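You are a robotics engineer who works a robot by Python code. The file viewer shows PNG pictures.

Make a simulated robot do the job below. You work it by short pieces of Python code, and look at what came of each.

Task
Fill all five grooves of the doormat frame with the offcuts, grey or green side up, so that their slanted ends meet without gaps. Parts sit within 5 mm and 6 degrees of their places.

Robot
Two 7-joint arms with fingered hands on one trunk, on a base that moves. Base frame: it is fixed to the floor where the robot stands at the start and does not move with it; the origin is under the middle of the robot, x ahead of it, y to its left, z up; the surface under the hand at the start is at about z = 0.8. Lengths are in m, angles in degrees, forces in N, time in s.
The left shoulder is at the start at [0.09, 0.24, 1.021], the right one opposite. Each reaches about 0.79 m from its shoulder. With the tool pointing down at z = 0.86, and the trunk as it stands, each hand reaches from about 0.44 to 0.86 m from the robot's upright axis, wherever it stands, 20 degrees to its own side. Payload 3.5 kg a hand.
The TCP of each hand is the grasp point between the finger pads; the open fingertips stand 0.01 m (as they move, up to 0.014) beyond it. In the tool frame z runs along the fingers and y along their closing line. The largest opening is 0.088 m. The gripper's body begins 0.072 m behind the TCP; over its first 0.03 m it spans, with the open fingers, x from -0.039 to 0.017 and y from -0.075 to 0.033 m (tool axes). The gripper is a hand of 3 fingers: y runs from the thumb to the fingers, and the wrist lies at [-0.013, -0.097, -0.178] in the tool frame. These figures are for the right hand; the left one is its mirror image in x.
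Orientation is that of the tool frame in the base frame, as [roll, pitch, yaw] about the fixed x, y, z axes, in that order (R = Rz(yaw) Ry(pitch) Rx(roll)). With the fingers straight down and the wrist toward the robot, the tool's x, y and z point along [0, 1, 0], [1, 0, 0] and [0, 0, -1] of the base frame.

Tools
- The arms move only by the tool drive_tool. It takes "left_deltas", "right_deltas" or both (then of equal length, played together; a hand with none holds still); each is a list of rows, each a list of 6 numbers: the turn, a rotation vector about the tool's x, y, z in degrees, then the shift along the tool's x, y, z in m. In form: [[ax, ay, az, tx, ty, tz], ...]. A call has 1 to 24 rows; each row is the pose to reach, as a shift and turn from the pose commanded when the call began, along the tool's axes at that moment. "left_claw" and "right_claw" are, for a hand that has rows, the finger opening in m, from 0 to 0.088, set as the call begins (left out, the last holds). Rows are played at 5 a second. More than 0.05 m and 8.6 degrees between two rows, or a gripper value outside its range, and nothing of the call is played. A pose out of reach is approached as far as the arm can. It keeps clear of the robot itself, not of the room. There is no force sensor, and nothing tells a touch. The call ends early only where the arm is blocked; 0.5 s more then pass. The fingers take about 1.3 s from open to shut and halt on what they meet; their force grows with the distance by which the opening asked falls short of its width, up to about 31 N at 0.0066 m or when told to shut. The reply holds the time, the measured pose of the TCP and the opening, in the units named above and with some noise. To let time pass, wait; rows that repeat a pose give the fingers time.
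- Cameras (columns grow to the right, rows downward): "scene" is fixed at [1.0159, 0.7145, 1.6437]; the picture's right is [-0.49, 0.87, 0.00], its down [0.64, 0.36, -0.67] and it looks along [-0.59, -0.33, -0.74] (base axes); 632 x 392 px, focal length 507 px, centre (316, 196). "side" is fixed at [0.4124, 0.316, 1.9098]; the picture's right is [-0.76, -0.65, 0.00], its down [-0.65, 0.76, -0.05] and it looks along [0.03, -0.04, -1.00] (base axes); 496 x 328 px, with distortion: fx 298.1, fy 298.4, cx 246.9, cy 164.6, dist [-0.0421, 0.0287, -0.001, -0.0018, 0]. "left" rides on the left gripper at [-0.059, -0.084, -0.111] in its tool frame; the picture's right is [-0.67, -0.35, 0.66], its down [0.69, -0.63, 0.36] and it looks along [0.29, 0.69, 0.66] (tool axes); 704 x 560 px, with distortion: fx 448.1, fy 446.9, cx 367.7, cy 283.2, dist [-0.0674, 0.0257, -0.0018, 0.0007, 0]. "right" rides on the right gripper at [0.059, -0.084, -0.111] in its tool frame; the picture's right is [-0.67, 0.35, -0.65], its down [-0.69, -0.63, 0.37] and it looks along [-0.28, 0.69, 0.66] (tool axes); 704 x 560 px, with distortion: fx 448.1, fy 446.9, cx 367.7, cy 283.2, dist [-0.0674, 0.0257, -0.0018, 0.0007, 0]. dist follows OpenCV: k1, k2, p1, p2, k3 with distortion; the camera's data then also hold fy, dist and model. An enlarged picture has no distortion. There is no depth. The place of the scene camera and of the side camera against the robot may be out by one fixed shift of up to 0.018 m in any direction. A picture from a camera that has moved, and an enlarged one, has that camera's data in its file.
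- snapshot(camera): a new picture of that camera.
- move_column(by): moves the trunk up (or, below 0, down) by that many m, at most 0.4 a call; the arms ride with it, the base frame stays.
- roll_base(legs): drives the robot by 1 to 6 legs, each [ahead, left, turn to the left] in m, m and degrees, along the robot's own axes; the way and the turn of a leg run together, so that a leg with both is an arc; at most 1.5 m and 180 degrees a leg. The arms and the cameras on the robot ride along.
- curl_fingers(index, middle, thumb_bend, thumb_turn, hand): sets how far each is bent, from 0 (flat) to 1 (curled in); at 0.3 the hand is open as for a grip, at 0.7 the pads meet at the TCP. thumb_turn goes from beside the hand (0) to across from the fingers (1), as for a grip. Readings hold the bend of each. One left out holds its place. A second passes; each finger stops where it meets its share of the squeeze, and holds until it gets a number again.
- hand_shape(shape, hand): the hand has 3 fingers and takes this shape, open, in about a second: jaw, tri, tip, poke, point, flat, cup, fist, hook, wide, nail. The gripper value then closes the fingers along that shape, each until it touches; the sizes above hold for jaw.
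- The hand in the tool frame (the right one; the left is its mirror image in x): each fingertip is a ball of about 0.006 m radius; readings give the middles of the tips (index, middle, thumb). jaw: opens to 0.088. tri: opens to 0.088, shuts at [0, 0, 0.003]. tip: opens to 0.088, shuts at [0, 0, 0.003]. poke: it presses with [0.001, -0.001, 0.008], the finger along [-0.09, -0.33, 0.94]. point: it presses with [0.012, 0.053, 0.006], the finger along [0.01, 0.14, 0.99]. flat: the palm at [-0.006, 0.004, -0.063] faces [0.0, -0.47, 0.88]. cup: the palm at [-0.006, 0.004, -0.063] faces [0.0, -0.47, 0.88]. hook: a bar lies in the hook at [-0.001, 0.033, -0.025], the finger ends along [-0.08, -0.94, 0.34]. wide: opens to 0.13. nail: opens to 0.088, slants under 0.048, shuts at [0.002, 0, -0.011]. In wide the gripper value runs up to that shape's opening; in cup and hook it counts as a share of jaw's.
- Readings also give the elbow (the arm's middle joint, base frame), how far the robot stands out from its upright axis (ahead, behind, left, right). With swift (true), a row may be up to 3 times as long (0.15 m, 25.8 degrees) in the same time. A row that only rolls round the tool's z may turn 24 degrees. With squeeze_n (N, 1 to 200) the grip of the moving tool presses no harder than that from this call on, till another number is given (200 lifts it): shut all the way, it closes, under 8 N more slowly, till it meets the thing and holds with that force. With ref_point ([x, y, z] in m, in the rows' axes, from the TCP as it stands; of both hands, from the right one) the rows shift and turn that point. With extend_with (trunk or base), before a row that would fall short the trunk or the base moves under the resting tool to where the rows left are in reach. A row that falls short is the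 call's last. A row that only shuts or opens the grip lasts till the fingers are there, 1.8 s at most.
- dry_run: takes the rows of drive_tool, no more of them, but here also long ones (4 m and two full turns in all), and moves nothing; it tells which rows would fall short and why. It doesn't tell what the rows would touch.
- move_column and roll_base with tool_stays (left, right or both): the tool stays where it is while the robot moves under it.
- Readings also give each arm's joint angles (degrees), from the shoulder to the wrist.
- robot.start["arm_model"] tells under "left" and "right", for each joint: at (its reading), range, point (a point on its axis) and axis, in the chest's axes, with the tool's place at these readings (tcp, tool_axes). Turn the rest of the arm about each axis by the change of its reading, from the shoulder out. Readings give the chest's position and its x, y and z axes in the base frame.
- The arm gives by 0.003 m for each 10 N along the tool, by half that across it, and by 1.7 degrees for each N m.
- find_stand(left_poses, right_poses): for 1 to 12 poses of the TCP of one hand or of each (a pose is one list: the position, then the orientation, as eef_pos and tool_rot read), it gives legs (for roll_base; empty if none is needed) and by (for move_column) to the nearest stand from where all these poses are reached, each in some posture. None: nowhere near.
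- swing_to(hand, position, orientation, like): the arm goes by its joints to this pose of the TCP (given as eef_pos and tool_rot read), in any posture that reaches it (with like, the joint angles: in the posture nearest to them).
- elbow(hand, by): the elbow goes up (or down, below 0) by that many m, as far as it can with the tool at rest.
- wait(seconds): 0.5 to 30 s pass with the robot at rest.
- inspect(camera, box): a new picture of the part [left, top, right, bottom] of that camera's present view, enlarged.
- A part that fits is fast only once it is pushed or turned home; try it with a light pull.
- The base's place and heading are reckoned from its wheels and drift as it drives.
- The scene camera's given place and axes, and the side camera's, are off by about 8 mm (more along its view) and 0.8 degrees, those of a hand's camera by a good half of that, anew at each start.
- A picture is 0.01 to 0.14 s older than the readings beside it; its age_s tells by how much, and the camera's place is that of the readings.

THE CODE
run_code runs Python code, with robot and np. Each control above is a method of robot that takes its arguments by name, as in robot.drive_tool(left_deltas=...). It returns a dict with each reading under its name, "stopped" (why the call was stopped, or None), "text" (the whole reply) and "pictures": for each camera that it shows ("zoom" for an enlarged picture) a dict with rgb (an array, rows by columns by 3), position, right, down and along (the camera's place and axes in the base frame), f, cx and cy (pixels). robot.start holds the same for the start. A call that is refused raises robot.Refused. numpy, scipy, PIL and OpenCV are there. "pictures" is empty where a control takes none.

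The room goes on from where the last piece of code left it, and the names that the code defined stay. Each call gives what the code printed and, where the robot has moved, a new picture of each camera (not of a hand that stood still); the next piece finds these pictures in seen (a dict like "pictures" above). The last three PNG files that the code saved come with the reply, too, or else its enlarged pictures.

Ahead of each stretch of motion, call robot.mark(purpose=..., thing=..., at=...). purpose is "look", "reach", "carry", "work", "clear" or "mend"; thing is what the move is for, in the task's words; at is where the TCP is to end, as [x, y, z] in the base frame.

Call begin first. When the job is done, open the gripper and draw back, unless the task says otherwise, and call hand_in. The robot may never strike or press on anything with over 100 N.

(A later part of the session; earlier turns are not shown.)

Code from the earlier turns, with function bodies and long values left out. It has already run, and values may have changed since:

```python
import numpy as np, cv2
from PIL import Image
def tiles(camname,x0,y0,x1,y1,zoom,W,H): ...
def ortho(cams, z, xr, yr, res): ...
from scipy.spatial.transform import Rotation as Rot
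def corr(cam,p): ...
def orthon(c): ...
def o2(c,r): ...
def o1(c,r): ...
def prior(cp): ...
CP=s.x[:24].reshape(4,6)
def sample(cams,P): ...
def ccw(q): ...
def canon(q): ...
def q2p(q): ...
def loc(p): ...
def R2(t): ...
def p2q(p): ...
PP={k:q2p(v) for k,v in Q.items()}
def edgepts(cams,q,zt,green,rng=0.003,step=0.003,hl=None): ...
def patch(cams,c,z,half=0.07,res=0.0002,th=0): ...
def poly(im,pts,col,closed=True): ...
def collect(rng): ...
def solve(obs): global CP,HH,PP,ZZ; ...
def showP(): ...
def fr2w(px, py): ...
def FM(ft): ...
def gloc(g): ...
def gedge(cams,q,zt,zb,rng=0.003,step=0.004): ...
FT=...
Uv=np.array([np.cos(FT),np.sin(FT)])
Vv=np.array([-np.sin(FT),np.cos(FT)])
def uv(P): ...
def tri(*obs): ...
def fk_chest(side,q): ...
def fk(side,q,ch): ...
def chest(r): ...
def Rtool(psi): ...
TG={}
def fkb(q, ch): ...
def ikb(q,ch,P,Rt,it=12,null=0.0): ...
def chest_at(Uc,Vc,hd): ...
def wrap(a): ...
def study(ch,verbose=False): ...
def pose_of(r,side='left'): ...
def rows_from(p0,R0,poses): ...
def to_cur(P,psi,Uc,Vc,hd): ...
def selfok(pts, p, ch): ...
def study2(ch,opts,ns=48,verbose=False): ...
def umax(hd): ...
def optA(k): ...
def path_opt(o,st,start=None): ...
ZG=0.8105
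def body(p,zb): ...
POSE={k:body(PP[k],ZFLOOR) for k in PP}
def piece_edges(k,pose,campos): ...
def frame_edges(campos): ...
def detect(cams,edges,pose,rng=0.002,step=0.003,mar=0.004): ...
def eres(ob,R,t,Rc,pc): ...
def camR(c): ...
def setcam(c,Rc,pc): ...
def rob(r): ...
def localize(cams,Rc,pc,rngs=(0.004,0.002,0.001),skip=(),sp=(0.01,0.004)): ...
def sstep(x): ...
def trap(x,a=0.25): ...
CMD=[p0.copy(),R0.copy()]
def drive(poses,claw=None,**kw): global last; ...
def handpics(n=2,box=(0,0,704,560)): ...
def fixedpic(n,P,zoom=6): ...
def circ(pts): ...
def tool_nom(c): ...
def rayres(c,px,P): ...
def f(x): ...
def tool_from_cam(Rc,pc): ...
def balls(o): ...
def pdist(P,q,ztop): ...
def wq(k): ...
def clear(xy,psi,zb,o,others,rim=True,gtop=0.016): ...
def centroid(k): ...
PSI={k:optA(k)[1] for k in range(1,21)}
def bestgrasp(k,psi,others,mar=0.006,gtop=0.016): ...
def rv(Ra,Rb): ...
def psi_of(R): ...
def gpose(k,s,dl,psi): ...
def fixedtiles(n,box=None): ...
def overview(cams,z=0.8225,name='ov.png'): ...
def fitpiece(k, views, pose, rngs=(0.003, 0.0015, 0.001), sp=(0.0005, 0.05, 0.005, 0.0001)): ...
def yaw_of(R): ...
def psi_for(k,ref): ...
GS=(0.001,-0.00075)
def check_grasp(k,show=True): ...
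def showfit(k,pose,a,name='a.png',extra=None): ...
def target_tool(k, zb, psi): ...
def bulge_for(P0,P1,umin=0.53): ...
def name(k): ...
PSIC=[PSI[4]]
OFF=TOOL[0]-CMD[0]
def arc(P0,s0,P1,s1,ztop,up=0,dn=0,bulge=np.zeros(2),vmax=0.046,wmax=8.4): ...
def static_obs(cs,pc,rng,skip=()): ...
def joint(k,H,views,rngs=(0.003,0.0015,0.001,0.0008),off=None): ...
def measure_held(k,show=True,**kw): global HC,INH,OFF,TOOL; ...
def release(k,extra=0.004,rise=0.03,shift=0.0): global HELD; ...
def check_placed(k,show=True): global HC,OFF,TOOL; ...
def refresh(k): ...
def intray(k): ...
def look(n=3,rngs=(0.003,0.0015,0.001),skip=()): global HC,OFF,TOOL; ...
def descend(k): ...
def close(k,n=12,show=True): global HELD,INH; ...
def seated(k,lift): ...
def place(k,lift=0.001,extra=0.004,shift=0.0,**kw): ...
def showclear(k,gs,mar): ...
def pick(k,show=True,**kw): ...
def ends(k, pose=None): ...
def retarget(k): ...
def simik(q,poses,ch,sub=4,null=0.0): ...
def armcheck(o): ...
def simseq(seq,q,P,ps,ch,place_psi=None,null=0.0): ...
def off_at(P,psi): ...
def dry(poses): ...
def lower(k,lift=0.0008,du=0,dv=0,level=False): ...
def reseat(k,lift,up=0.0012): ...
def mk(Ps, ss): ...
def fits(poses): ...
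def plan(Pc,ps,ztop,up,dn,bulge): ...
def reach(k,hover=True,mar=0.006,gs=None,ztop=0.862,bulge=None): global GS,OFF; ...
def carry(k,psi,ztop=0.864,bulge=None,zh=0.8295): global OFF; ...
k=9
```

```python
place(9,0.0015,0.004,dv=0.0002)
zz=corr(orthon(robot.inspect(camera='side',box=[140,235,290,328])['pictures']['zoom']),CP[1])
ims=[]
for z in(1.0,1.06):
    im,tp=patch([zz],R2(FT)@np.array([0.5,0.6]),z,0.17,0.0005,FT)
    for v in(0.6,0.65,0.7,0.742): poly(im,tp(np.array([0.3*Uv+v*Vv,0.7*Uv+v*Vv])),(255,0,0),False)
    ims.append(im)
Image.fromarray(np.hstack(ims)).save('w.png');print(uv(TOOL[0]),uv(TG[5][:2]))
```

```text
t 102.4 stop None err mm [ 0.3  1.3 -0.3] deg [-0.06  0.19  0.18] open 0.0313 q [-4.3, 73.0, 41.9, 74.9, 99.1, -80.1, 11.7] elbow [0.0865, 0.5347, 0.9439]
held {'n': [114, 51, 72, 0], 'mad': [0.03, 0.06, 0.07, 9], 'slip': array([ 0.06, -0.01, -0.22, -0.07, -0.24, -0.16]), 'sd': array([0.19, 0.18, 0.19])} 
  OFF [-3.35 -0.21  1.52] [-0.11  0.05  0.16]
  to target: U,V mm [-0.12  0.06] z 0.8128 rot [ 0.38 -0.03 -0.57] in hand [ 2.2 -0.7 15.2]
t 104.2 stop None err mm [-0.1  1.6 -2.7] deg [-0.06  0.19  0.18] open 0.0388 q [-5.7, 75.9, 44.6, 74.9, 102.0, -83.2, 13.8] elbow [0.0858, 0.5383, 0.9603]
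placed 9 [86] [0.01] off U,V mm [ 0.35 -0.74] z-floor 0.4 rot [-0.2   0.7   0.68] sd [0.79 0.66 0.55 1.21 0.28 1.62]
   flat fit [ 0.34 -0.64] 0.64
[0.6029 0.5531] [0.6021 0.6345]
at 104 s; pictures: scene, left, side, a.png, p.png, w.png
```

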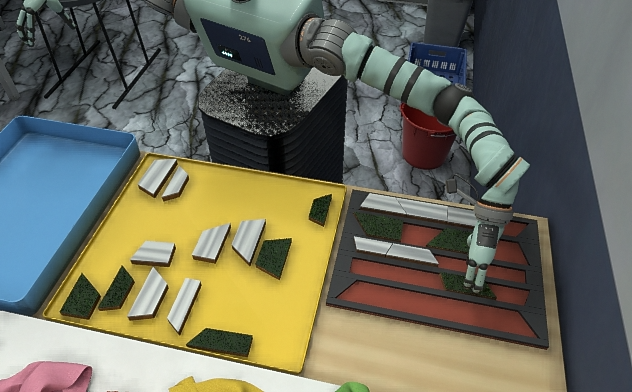

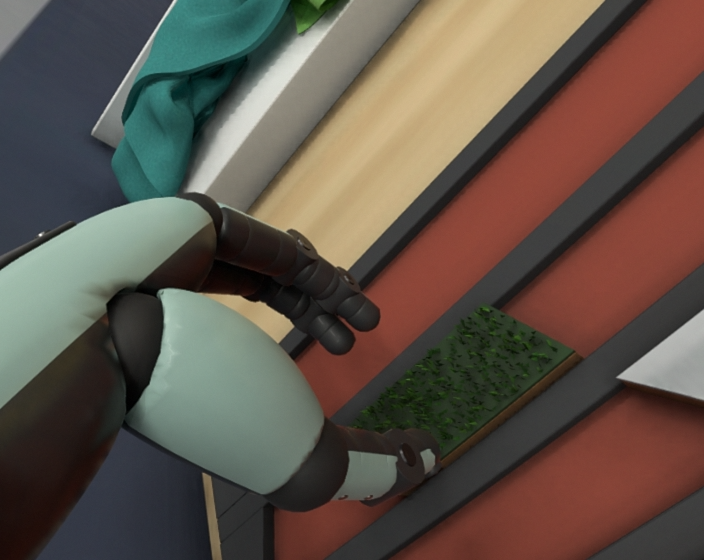

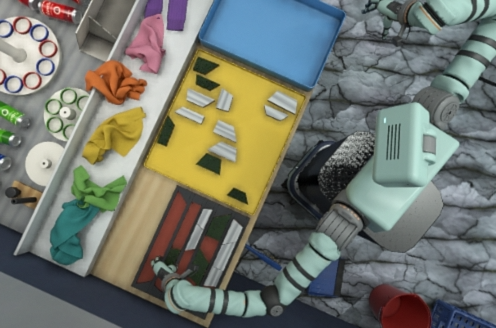

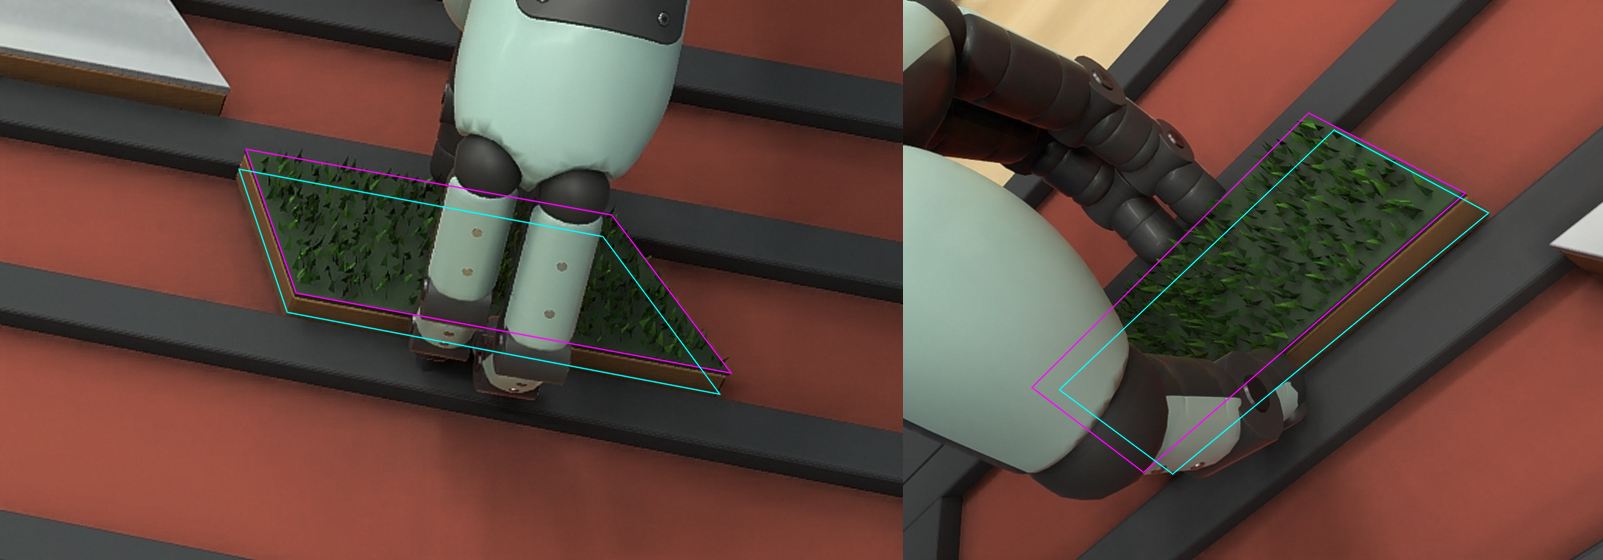

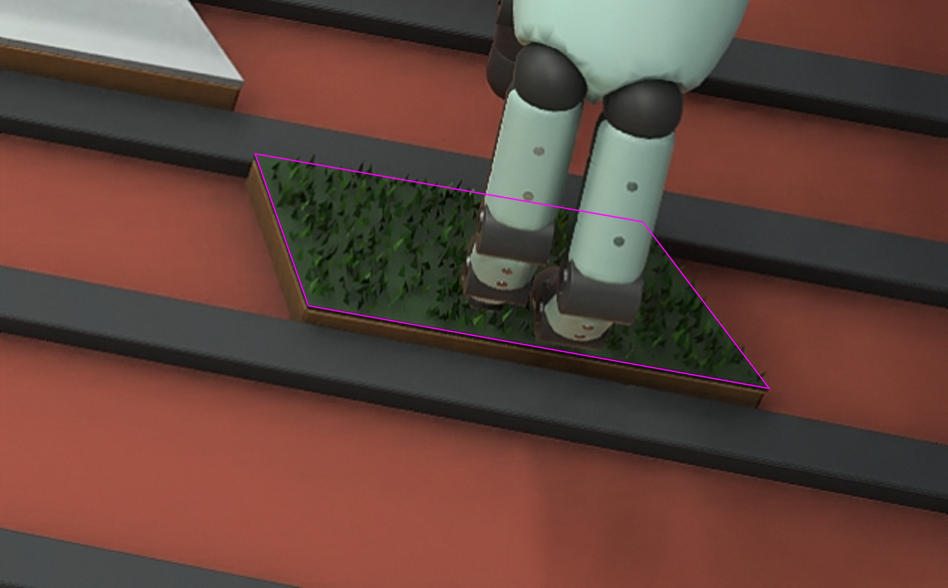

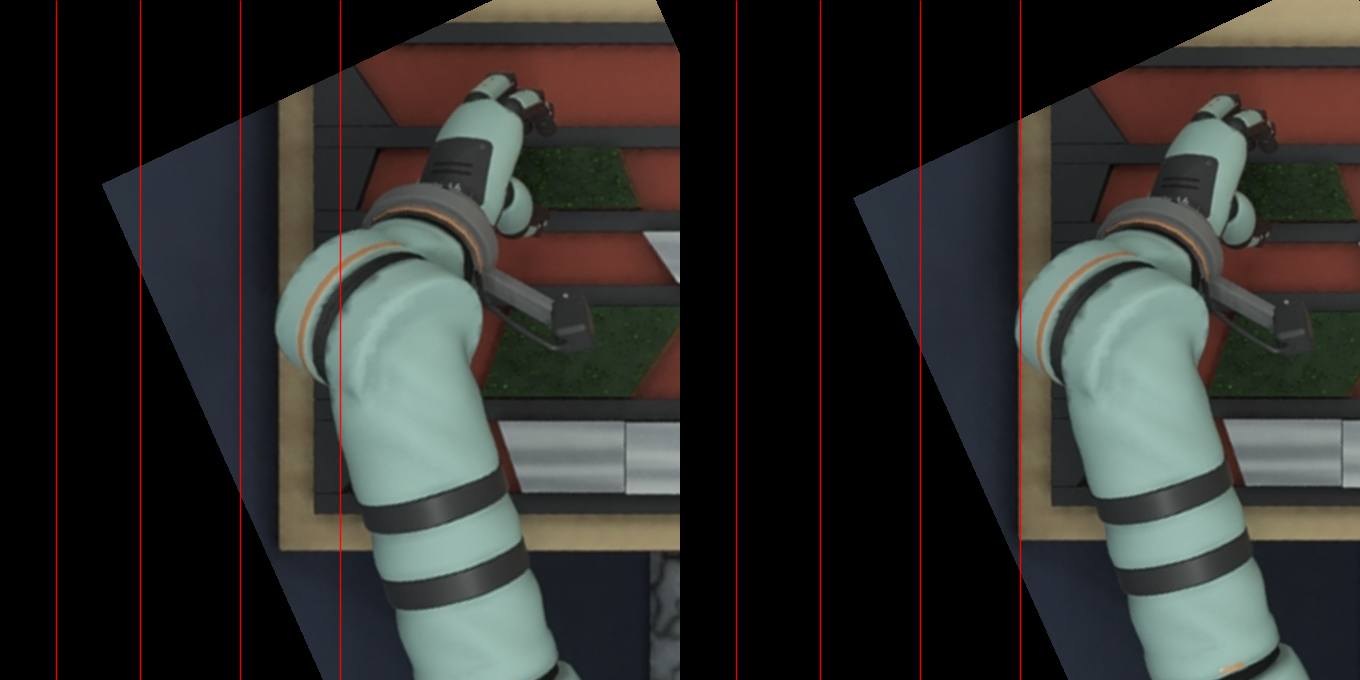

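```python
k=5;retarget(k)
if pick(k,hover=False,mar=0.010) and carry(k,17): measure_held(k)
```

```text
gap 1.42 mm, target moved -0.27
tray 5 [99, 42] [0.09, 0.11] [-0.07  0.05 -0.  ] ok
grasp s -0.7 dl 0.0 clear 30.0 5.6
17 {} every row is in reach {'err': np.float64(0.0), 'elbow_over_table': None, 'maxV': 0.562, 'q': [1, 71, 26, 118, 137, -99, -21], 'elz': 0.929}
t 107.9 stop None err mm [-0.1  1.2 -0.3] deg [0.19 0.06 0.17] open 0.0452 q [0.3, 71.6, 27.5, 118.8, 137.8, -99.6, -19.8] elbow [0.098, 0.5315, 0.9276]
loc {'n': 224, 'mad': 0.071, 'd': array([ 0.01, -0.06, -0.06,  0.61, -1.92,  0.45]), 'sd': array([0.3 , 0.19, 0.53])} OFF [-2.22  0.57  1.16] [0.16 0.04 0.17]
piece 5 {'n': [95, 22, 62], 'mad': [0.09, 0.12, 0.05], 'd': array([-0.  ,  0.  ,  0.02, -0.01,  0.04,  0.01]), 'sd': array([0.03, 0.03, 0.14, 0.11, 0.07, 0.09])}
  piece in tool mm [-0.8 -2.6 15.1] yaw off -0.15
t 109.0 stop None err mm [-0.1  1.4 -0.1] deg [0.29 0.09 0.17] open 0.0321 q [0.3, 71.6, 27.6, 118.9, 137.8, -99.6, -19.7] elbow [0.098, 0.5315, 0.9276]
[[-0.0046, 0.02, 0.0024], [0.0089, 0.0217, 0.0029], [-0.0003, -0.0229, 0.0015]]
held {'n': [176, 53, 63, 20], 'mad': [0.07, 0.03, 0.07, 0.32], 'slip': array([-0.46,  0.02, -0.76,  0.12, -1.11, -0.18]), 'sd': array([0.27, 0.23, 0.33])} 
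  OFF [-2.18  0.87  1.46] [0.22 0.07 0.17]
  to target: U,V mm [126.75 394.17] z 0.809 rot [ 0.2   0.39 89.14] in hand [-0.6 -1.7 14.9]
17 {} every row is in reach {'err': np.float64(0.0), 'elbow_over_table': None, 'maxV': 0.648, 'q': [10, 81, 37, 44, 107, -84, -11], 'elz': 0.975}
t 112.8 stop None err mm [ 0.7  2.2 -3.2] deg [ 0.1   0.03 -0.24] open 0.0316 q [8.7, 80.5, 38.0, 45.0, 107.2, -84.4, -10.5] elbow [0.1322, 0.5396, 0.9722]
held {'n': [112, 38, 44, 2], 'mad': [0.03, 0.04, 0.02, 0.5], 'slip': array([0.31, 0.46, 0.2 , 0.25, 1.15, 0.59]), 'sd': array([0.25, 0.3 , 0.28])} 
  OFF [-2.33 -0.28  0.99] [-0.02  0.21 -0.08]
  to target: U,V mm [-2.09 -0.1 ] z 0.8285 rot [-0.51 -0.03  0.28] in hand [-0.4 -0.6 15.5]
at 113 s; pictures: scene, left, side, a.png
```

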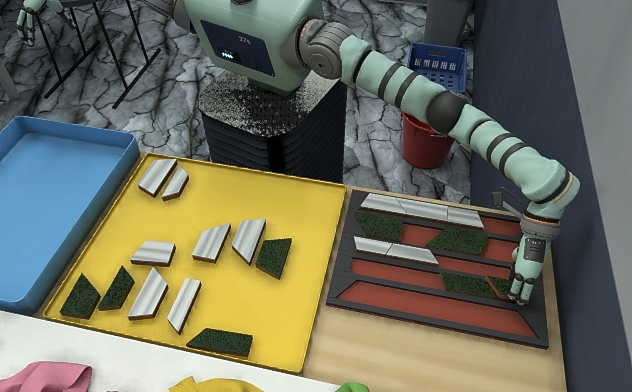

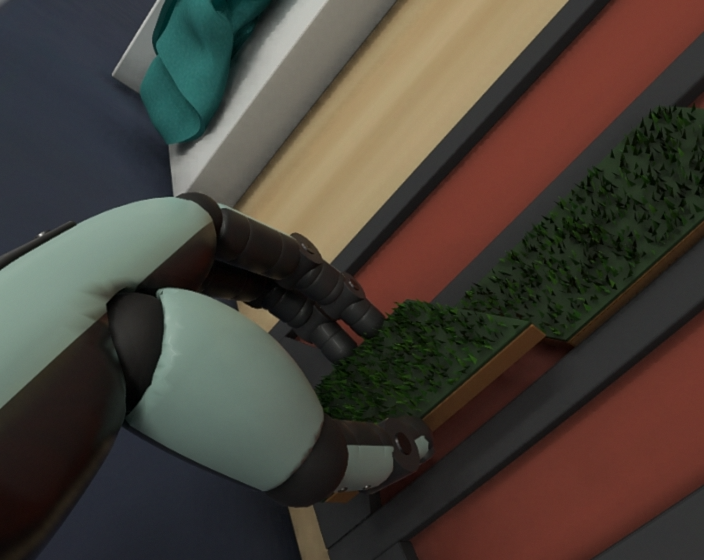

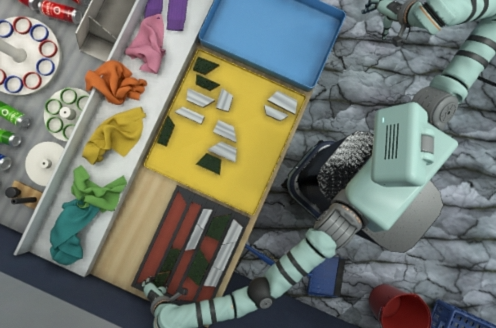

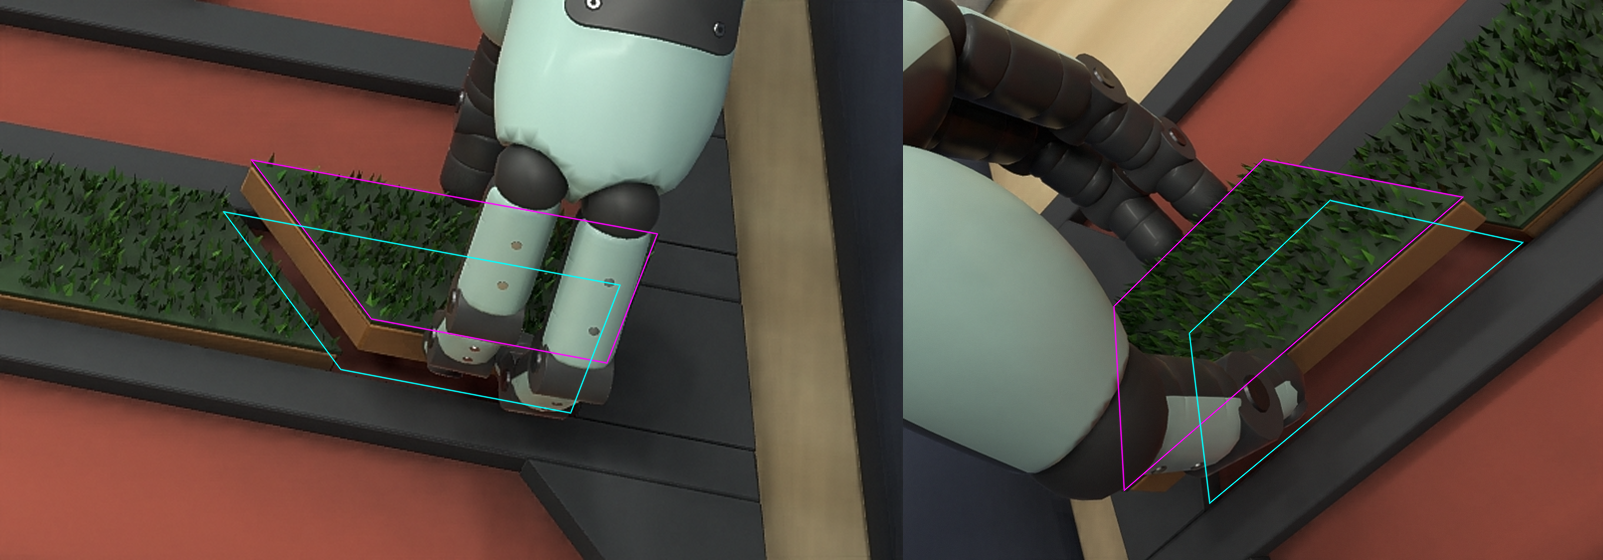

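```python
def lower(k,lift=0.0008,du=0,dv=0,level=False,prof=(0.03,0.22,0.65,1)):
    R,t=POSE[k];Rt=Rot.from_euler('z',TG[k][2]).as_matrix();d=rv(Rt,R)
    dR=Rot.from_rotvec(np.radians(d if level else [0,0,d[2]])).as_matrix()
    tgt=np.r_[TG[k][:2]+du*Uv+dv*Vv,ZG+lift];pt=tgt-dR@(t-TOOL[0]);Pc=pt-OFF;P0=CMD[0].copy();Rn=dR@CMD[1]
    poses=[(np.r_[Pc[:2],P0[2]+(Pc-P0)[2]*b],Rn) for b in prof]
    robot.mark(purpose='carry',thing=name(k),at=list(map(float,Pc)))
    drive(poses);PSIC[0]+=d[2]
lower(5,0.0075,prof=(0.05,0.5,1));measure_held(5)
if np.abs(uv(POSE[5][1]-np.r_[TG[5][:2],0])).max()<0.0012: place(5,0.0012,0.004,prof=(0.15,1))
```

```text
t 113.7 stop None err mm [ 0.9  1.6 -2.1] deg [ 0.07  0.12 -0.02] open 0.0316 q [7.1, 79.2, 38.6, 46.7, 106.4, -83.0, -10.1] elbow [0.1281, 0.5381, 0.9676]
held {'n': [112, 30, 38, 0], 'mad': [0.03, 0.04, 0.01, 9], 'slip': array([ 0.29, -0.01,  0.03, -0.03, -0.17, -0.14]), 'sd': array([0.3 , 0.33, 0.31])} 
  OFF [-3.3  -0.43  0.98] [-0.04  0.3   0.15]
  to target: U,V mm [ 1.17 -0.12] z 0.8181 rot [-0.41 -0.4  -0.19] in hand [-0.4 -0.7 15.3]
t 114.7 stop None err mm [-0.6  2.3 -1.5] deg [ 0.   -0.    0.17] open 0.0313 q [8.0, 78.7, 37.9, 46.0, 106.0, -82.5, -10.9] elbow [0.1312, 0.5373, 0.9642]
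held {'n': [108, 38, 30, 0], 'mad': [0.03, 0.03, 0.09, 9], 'slip': array([ 0.48,  0.23, -0.15,  0.11,  0.05,  0.5 ]), 'sd': array([0.31, 0.32, 0.31])} 
  OFF [-3.55 -0.12  1.91] [-0.07  0.28  0.35]
  to target: U,V mm [ 0.1  -0.46] z 0.8121 rot [-0.45 -0.91 -0.35] in hand [-0.3 -0.7 15.8]
t 116.4 stop None err mm [-0.6  2.2 -1.5] deg [ 0.   -0.    0.17] open 0.0393 q [7.2, 81.5, 39.5, 46.2, 107.8, -85.5, -8.4] elbow [0.1275, 0.5406, 0.9778]
placed 5 [37, 2] [0.05, 0.05] off U,V mm [0.11 0.51] z-floor -0.28 rot [-0.46  0.93  0.07] sd [1.36 0.86 1.05 0.58 0.75 0.71]
   flat fit [0.66 0.42] -0.52
at 116 s; pictures: scene, left, side, a.png, p.png
```

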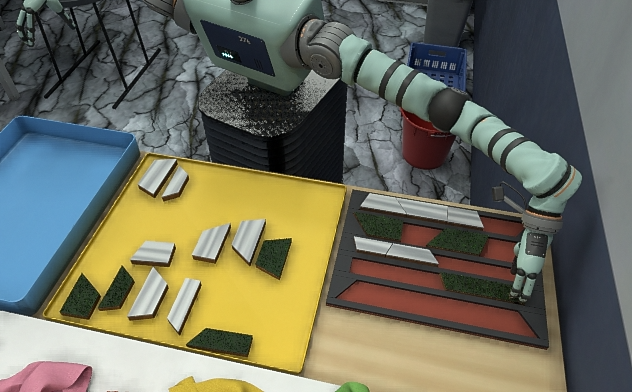

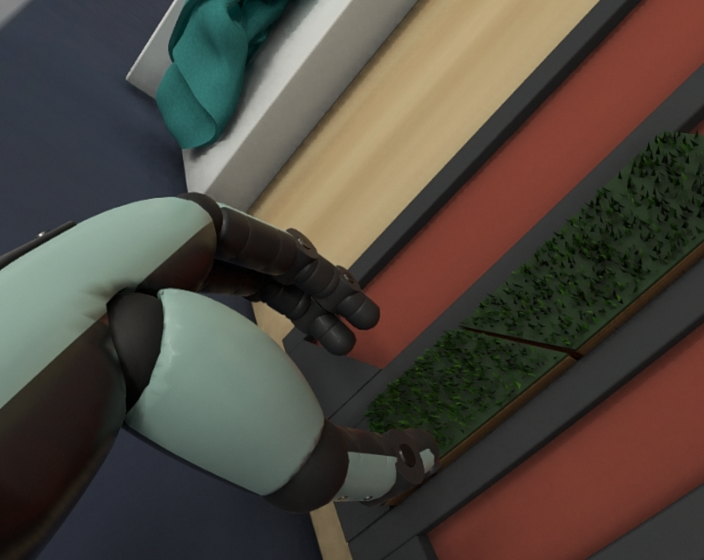

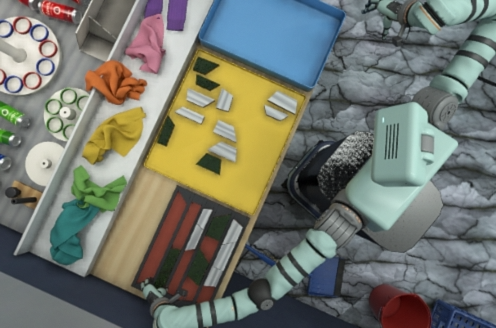

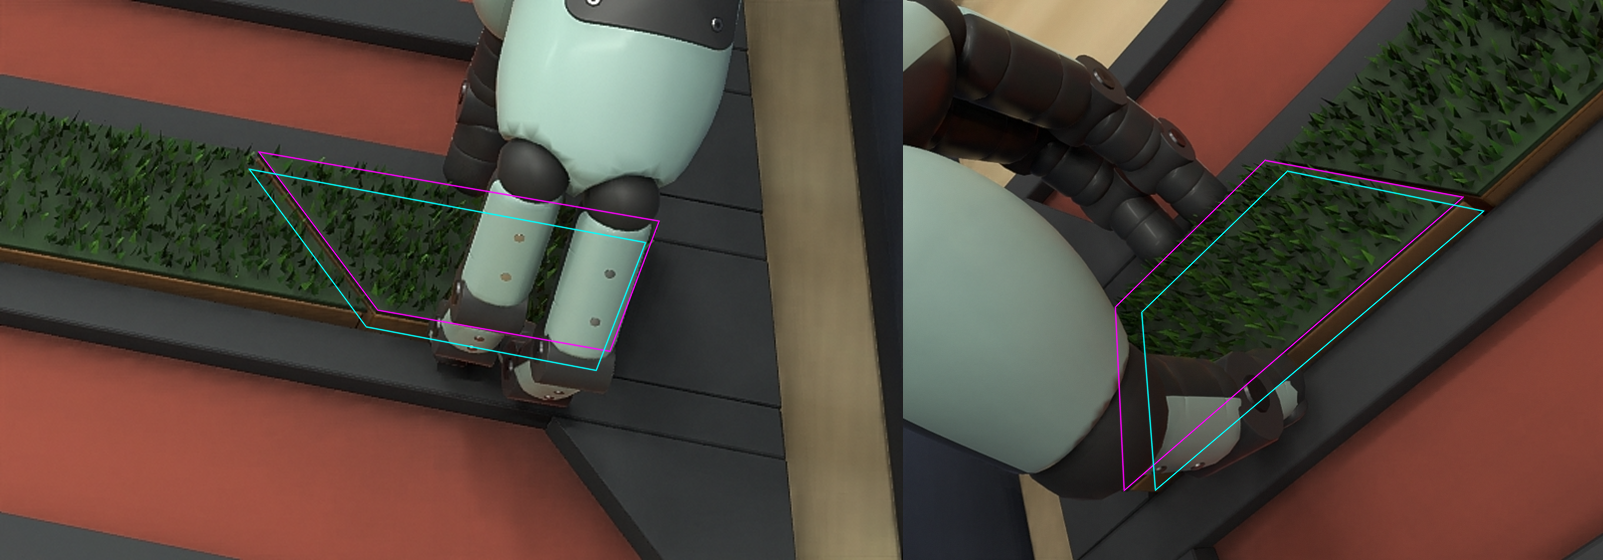

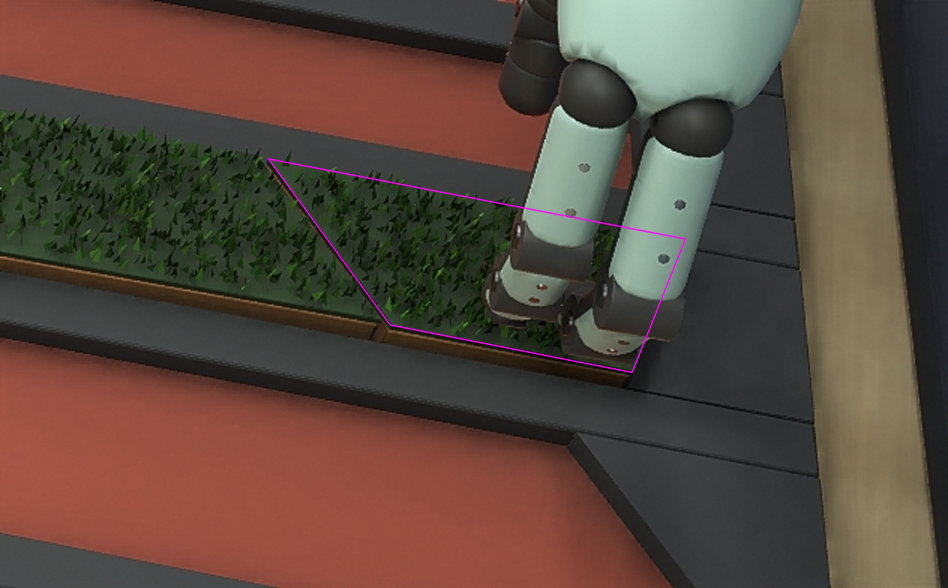

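```python
k=15;retarget(k)
if pick(k,mar=0.006) and carry(k,17): measure_held(k)
for j in(5,9): check_placed(j,False)
```

```text
gap 1.21 mm, target moved 0.00
tray 15 [107, 107] [0.06, 0.07] [ 0.13  0.08 -0.15] ok
grasp s -10.6 dl 0.0 clear 3.0 30.0
20 {} every row is in reach {'err': np.float64(0.0), 'elbow_over_table': 0.956, 'maxV': 0.642, 'q': [85, 39, -49, 87, 79, -122, 118], 'elz': 0.956}
t 121.5 stop None err mm [-0.2  1.9 -2.6] deg [ 0.31  0.03 -0.13] open 0.0526 q [85.0, 40.3, -50.2, 88.7, 79.8, -121.8, 119.4] elbow [0.4057, 0.3316, 0.9584]
loc {'n': 253, 'mad': 0.064, 'd': array([-0.18,  0.09, -0.  ,  0.22, -0.23,  0.68]), 'sd': array([0.22, 0.17, 0.26])} OFF [-5.96  3.72  0.34] [-0.01 -0.2  -0.01]
piece 15 {'n': [67, 52, 59], 'mad': [0.01, 0.09, 0.03], 'd': array([-0.  , -0.  ,  0.05, -0.05,  0.04,  0.02]), 'sd': array([0.03, 0.03, 0.11, 0.05, 0.05, 0.05])}
  piece in tool mm [11.3 -0.5 36.1] yaw off 0.06
t 122.6 stop None err mm [ 1.5  1.7 -2. ] deg [ 0.31  0.03 -0.19] open 0.0526 q [83.1, 39.8, -50.9, 88.2, 76.6, -119.0, 118.2] elbow [0.3995, 0.3314, 0.9518]
loc {'n': 211, 'mad': 0.076, 'd': array([-0.21, -0.07, -0.01,  1.06,  0.49,  0.73]), 'sd': array([0.22, 0.17, 0.26])} OFF [-4.77  3.81  0.8 ] [-0.01 -0.15 -0.09]
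piece 15 {'n': [64, 53, 49], 'mad': [0.03, 0.09, 0.02], 'd': array([ 0.  , -0.  , -0.02,  0.06,  0.02,  0.05]), 'sd': array([0.03, 0.03, 0.12, 0.05, 0.05, 0.06])}
  piece in tool mm [11.  -1.6 16.2] yaw off 0.06
t 123.5 stop None err mm [ 1.5  1.8 -2. ] deg [ 0.31  0.03 -0.19] open 0.0439 q [83.1, 39.8, -50.9, 88.2, 76.5, -119.0, 118.2] elbow [0.3995, 0.3314, 0.9518]
[[-0.0055, 0.0282, 0.0035], [0.0086, 0.0277, 0.0026], [0.0003, -0.0283, 0.0015]]
held {'n': [173, 49, 64, 49], 'mad': [0.09, 0.03, 0.02, 0.09], 'slip': array([-0.51, -0.29, -1.05, -0.23,  0.18, -0.16]), 'sd': array([0.07, 0.12, 0.09])} 
  OFF [-4.81  3.92  1.15] [-0.25 -0.1  -0.05]
  to target: U,V mm [ -5.97 610.44] z 0.8092 rot [ 0.33  0.51 -8.39] in hand [10.8 -0.4 16. ]
20 {} every row is in reach {'err': np.float64(0.0), 'elbow_over_table': 0.957, 'maxV': 0.558, 'q': [28, 109, -41, 61, 151, -45, -16], 'elz': 1.091}
t 128.5 stop None err mm [-1.2  1.1 -2. ] deg [0.23 0.27 0.05] open 0.0422 q [7.3, 86.5, 19.8, 61.1, 109.7, -70.6, 5.4] elbow [0.1352, 0.5399, 0.9962]
held {'n': [89, 38, 62, 37], 'mad': [0.03, 0.06, 0.02, 0.09], 'slip': array([-0.05,  0.  ,  0.49,  0.32,  0.33,  0.89]), 'sd': array([0.12, 0.1 , 0.15])} 
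  OFF [-4.34  0.76  1.01] [0.32 0.16 0.16]
  to target: U,V mm [ 0.06 -1.39] z 0.8285 rot [-0.23  0.31  0.33] in hand [11.1 -0.1 16.9]
placed 5 [38] [0.01] off U,V mm [0.49 0.46] z-floor 0.17 rot [ 0.1   0.81 -0.32] sd [1.27 1.04 0.89 1.4  0.38 1.77]
   flat fit [0.66 0.5 ] -0.16
placed 9 [32] [0.01] off U,V mm [ 0.1 -0.7] z-floor 0.19 rot [-0.16  0.74  0.8 ] sd [1.41 0.93 0.68 1.43 0.46 1.8 ]
   flat fit [ 0.31 -0.68] 0.61
at 128 s; pictures: scene, left, side, a.png
```

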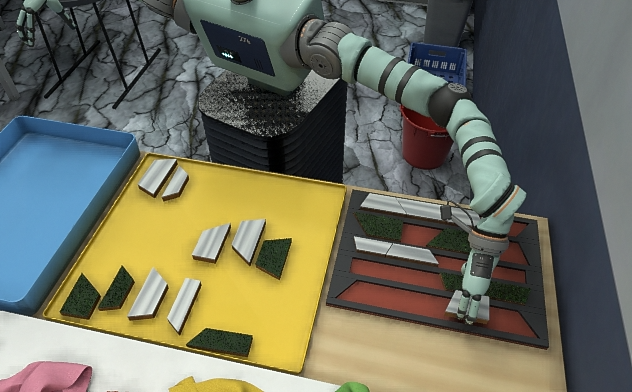

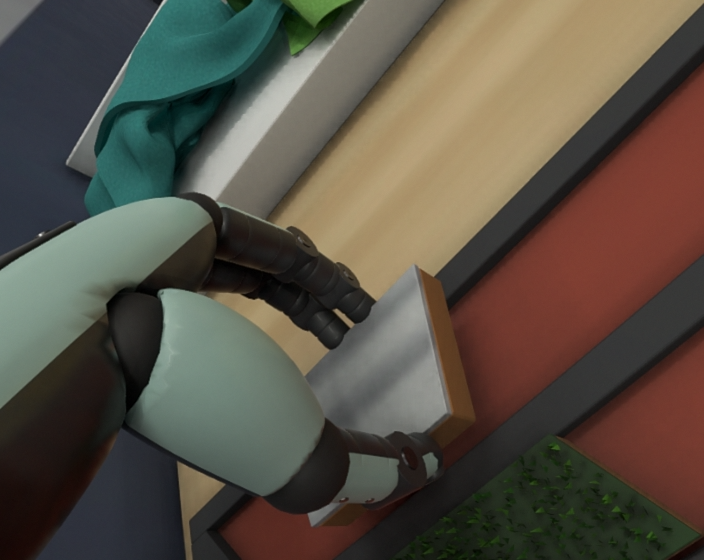

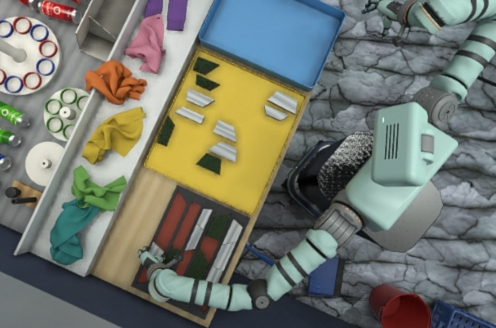

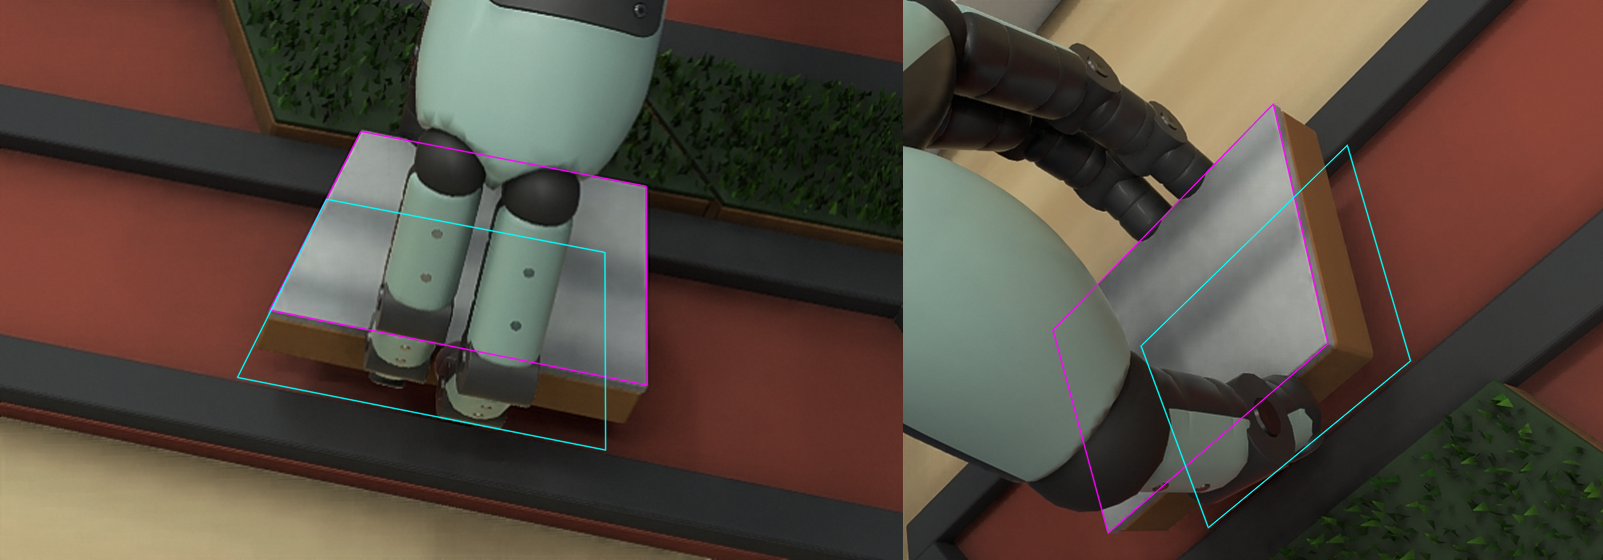

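```python
if place(15,0.001,0.003,0.0005,dv=0.0003):
    k=12;retarget(k)
    if pick(k,mar=0.006) and carry(k,17): measure_held(k)
```

```text
t 129.9 stop None err mm [-0.6  2.4 -1.8] deg [ 0.23  0.28 -0.38] open 0.0422 q [8.0, 85.0, 18.4, 61.4, 108.1, -68.9, 4.9] elbow [0.1374, 0.5435, 0.9881]
held {'n': [77, 49, 61, 38], 'mad': [0.04, 0.02, 0.08, 0.1], 'slip': array([ 0.36, -0.54, -0.08, -0.46, -0.12, -0.03]), 'sd': array([0.1 , 0.08, 0.13])} 
  OFF [-3.48  0.05  2.3 ] [ 0.27  0.26 -0.21]
  to target: U,V mm [-0.52  1.11] z 0.8128 rot [0.43 0.01 0.29] in hand [10.7 -0.2 16.9]
NOT SEATED
at 130 s; pictures: scene, left, side, a.png
```

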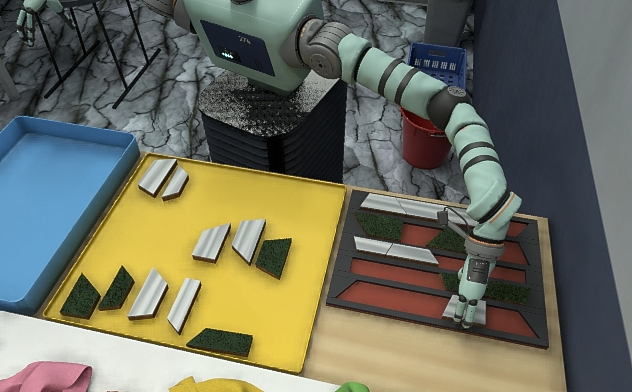

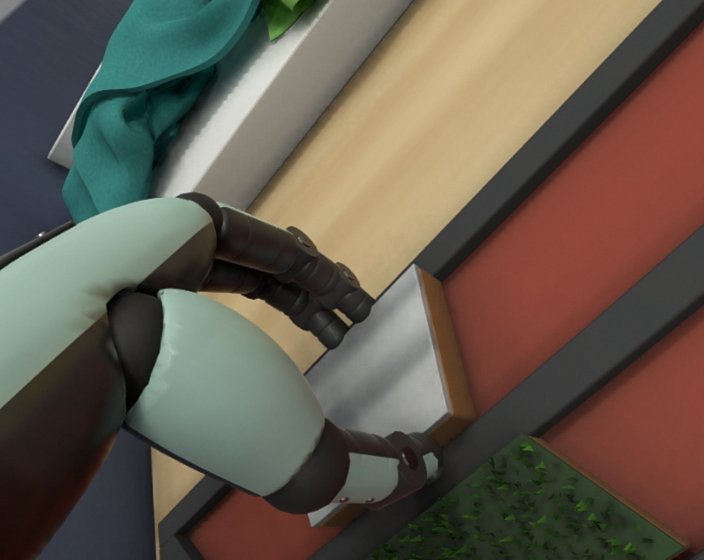

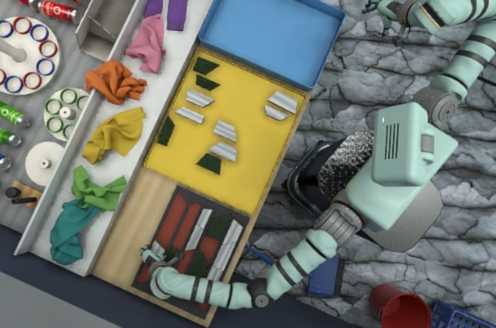

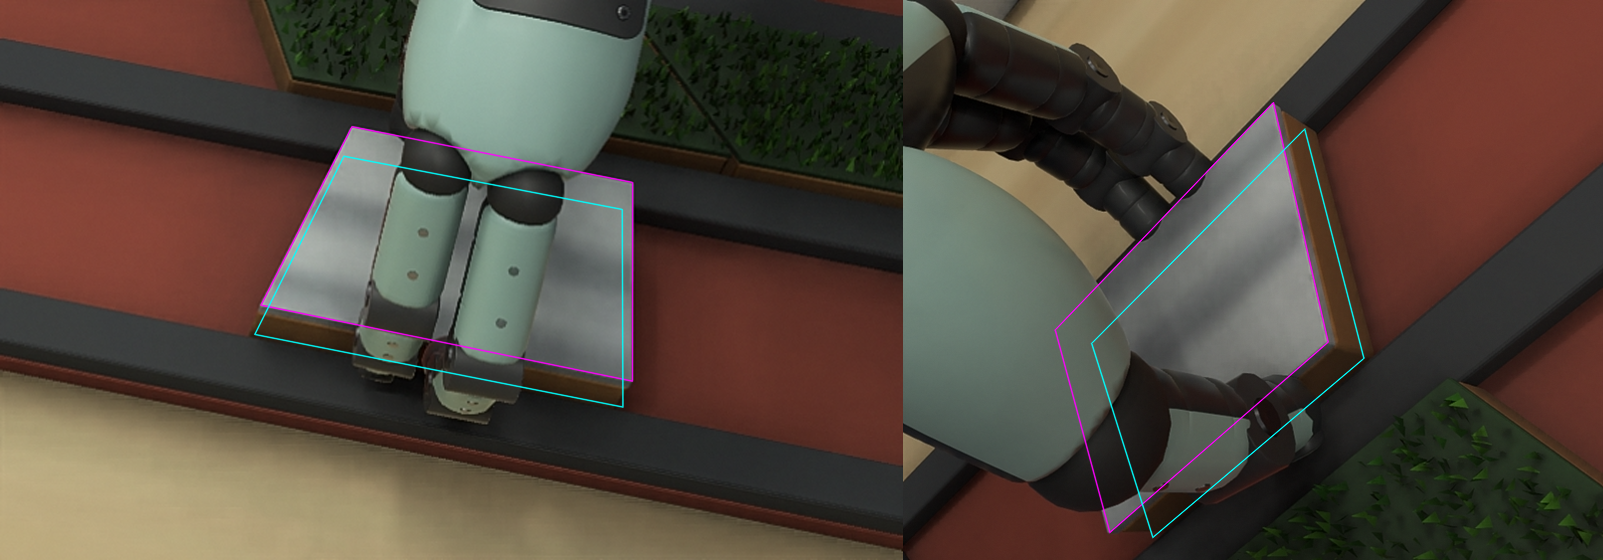

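```python
def seated(k,lift):
    R,t=POSE[k];Rt=Rot.from_euler('z',TG[k][2]).as_matrix()
    return t[2]-ZG-lift<0.0017 and np.abs(uv(t-np.r_[TG[k][:2],0])).max()<0.0013 and np.abs(rv(R,Rt)).max()<1.8
if place(15,0.0008,0.003,0.0005,du=0.0002,dv=-0.0003,prof=(1,)):
    k=12;retarget(k)
    if pick(k,mar=0.006) and carry(k,17): measure_held(k)
```

```text
t 130.3 stop None err mm [ 1.1  1.  -0.4] deg [-0.15  0.16 -0.17] open 0.0422 q [7.9, 84.8, 18.5, 61.3, 108.2, -68.7, 5.3] elbow [0.1362, 0.5377, 0.9899]
held {'n': [80, 48, 64, 37], 'mad': [0.04, 0.02, 0.08, 0.2], 'slip': array([0.09, 0.47, 0.01, 0.18, 0.11, 0.01]), 'sd': array([0.11, 0.08, 0.13])} 
  OFF [-3.41 -0.53  2.31] [-0.21  0.06  0.02]
  to target: U,V mm [-0.18  0.85] z 0.8112 rot [ 0.48  0.   -0.23] in hand [10.8 -0.1 16.9]
t 132.2 stop None err mm [ 1.3  0.3 -0.5] deg [-0.15  0.16 -0.17] open 0.0519 q [7.6, 87.6, 20.3, 60.8, 110.8, -72.0, 6.7] elbow [0.1406, 0.5384, 1.001]
placed 15 [87, 55] [0.05, 0.07] off U,V mm [ 0.11 -0.77] z-floor 0.37 rot [-0.15  0.14  0.61] sd [0.24 0.24 0.13 0.09 0.09 0.13]
   flat fit [ 0.1  -0.68] 0.63
gap 1.04 mm, target moved -0.35
tray 12 [139, 139] [0.08, 0.09] [ 0.07  0.04 -0.34] ok
grasp s 0.4 dl 1.5 clear 8.1 2.1
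21 {} every row is in reach {'err': np.float64(0.0), 'elbow_over_table': 0.932, 'maxV': 0.553, 'q': [78, 41, -46, 110, 101, -87, 26], 'elz': 0.932}
t 137.5 stop None err mm [-0.8  1.8 -1.4] deg [ 0.24 -0.15  0.25] open 0.0536 q [78.3, 42.0, -47.1, 111.3, 100.5, -86.0, 27.0] elbow [0.3885, 0.35, 0.9347]
loc {'n': 96, 'mad': 0.04, 'd': array([ 0.04,  0.1 , -0.02, -0.43,  0.43,  1.4 ]), 'sd': array([0.39, 0.36, 0.47])} OFF [-5.35  5.27  1.06] [0.21 0.01 0.31]
piece 12 {'n': [126, 46, 102], 'mad': [0.02, 0.14, 0.03], 'd': array([-0.  , -0.  ,  0.04, -0.02,  0.1 ,  0.08]), 'sd': array([0.03, 0.03, 0.06, 0.05, 0.05, 0.07])}
  piece in tool mm [ 0.9 -1.4 37.1] yaw off -0.28
t 138.5 stop None err mm [-0.9  2.8 -3.1] deg [ 0.26 -0.24  0.03] open 0.0536 q [75.7, 41.2, -47.8, 110.6, 97.9, -84.5, 24.5] elbow [0.3842, 0.349, 0.9256]
loc {'n': 89, 'mad': 0.034, 'd': array([ 0.16,  0.18, -0.01,  0.2 ,  0.3 ,  0.01]), 'sd': array([0.33, 0.29, 0.44])} OFF [-5.49  5.85  0.66] [0.27 0.12 0.05]
piece 12 {'n': [114, 66, 97], 'mad': [0.05, 0.11, 0.02], 'd': array([-0.  , -0.  , -0.  ,  0.03,  0.03,  0.04]), 'sd': array([0.03, 0.03, 0.06, 0.05, 0.05, 0.07])}
  piece in tool mm [ 0.4 -1.3 15.5] yaw off 0.27
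t 139.4 stop None err mm [-0.9  2.7 -3. ] deg [ 0.26 -0.24  0.03] open 0.0442 q [75.7, 41.2, -47.8, 110.6, 97.9, -84.5, 24.5] elbow [0.3837, 0.3475, 0.921]
[[-0.0052, 0.0264, 0.0033], [0.0093, 0.0272, 0.0035], [0.0008, -0.028, 0.0028]]
held {'n': [27, 95, 112, 68], 'mad': [0.1, 0.03, 0.08, 0.15], 'slip': array([-0.08, -0.01, -0.13,  0.05, -0.29, -0.21]), 'sd': array([0.09, 0.12, 0.15])} 
  OFF [-5.46  5.82  0.57] [0.38 0.13 0.16]
  to target: U,V mm [197.15 615.44] z 0.8088 rot [-0.01 -0.01 93.14] in hand [ 0.5 -0.9 15.2]
21 {} every row is in reach {'err': np.float64(0.0), 'elbow_over_table': 0.932, 'maxV': 0.482, 'q': [27, 114, -40, 80, 132, -34, 5], 'elz': 1.121}
t 144.2 stop None err mm [-0.5  3.4 -2.1] deg [-0.16 -0.15 -0.16] open 0.0419 q [29.1, 114.9, -42.6, 80.9, 132.9, -33.7, 4.2] elbow [0.1527, 0.5201, 1.1247]
held {'n': [71, 76, 97, 65], 'mad': [0.02, 0.01, 0.02, 0.18], 'slip': array([ 0.22, -1.02, -0.08, -0.1 , -0.01,  0.28]), 'sd': array([0.07, 0.07, 0.11])} 
  OFF [-4.2   1.7   0.67] [-0.17 -0.29 -0.15]
  to target: U,V mm [-0.15 -1.05] z 0.8284 rot [1.05 0.73 0.07] in hand [ 0.4 -0.9 15.5]
at 144 s; pictures: scene, left, side, p.png, a.png
```

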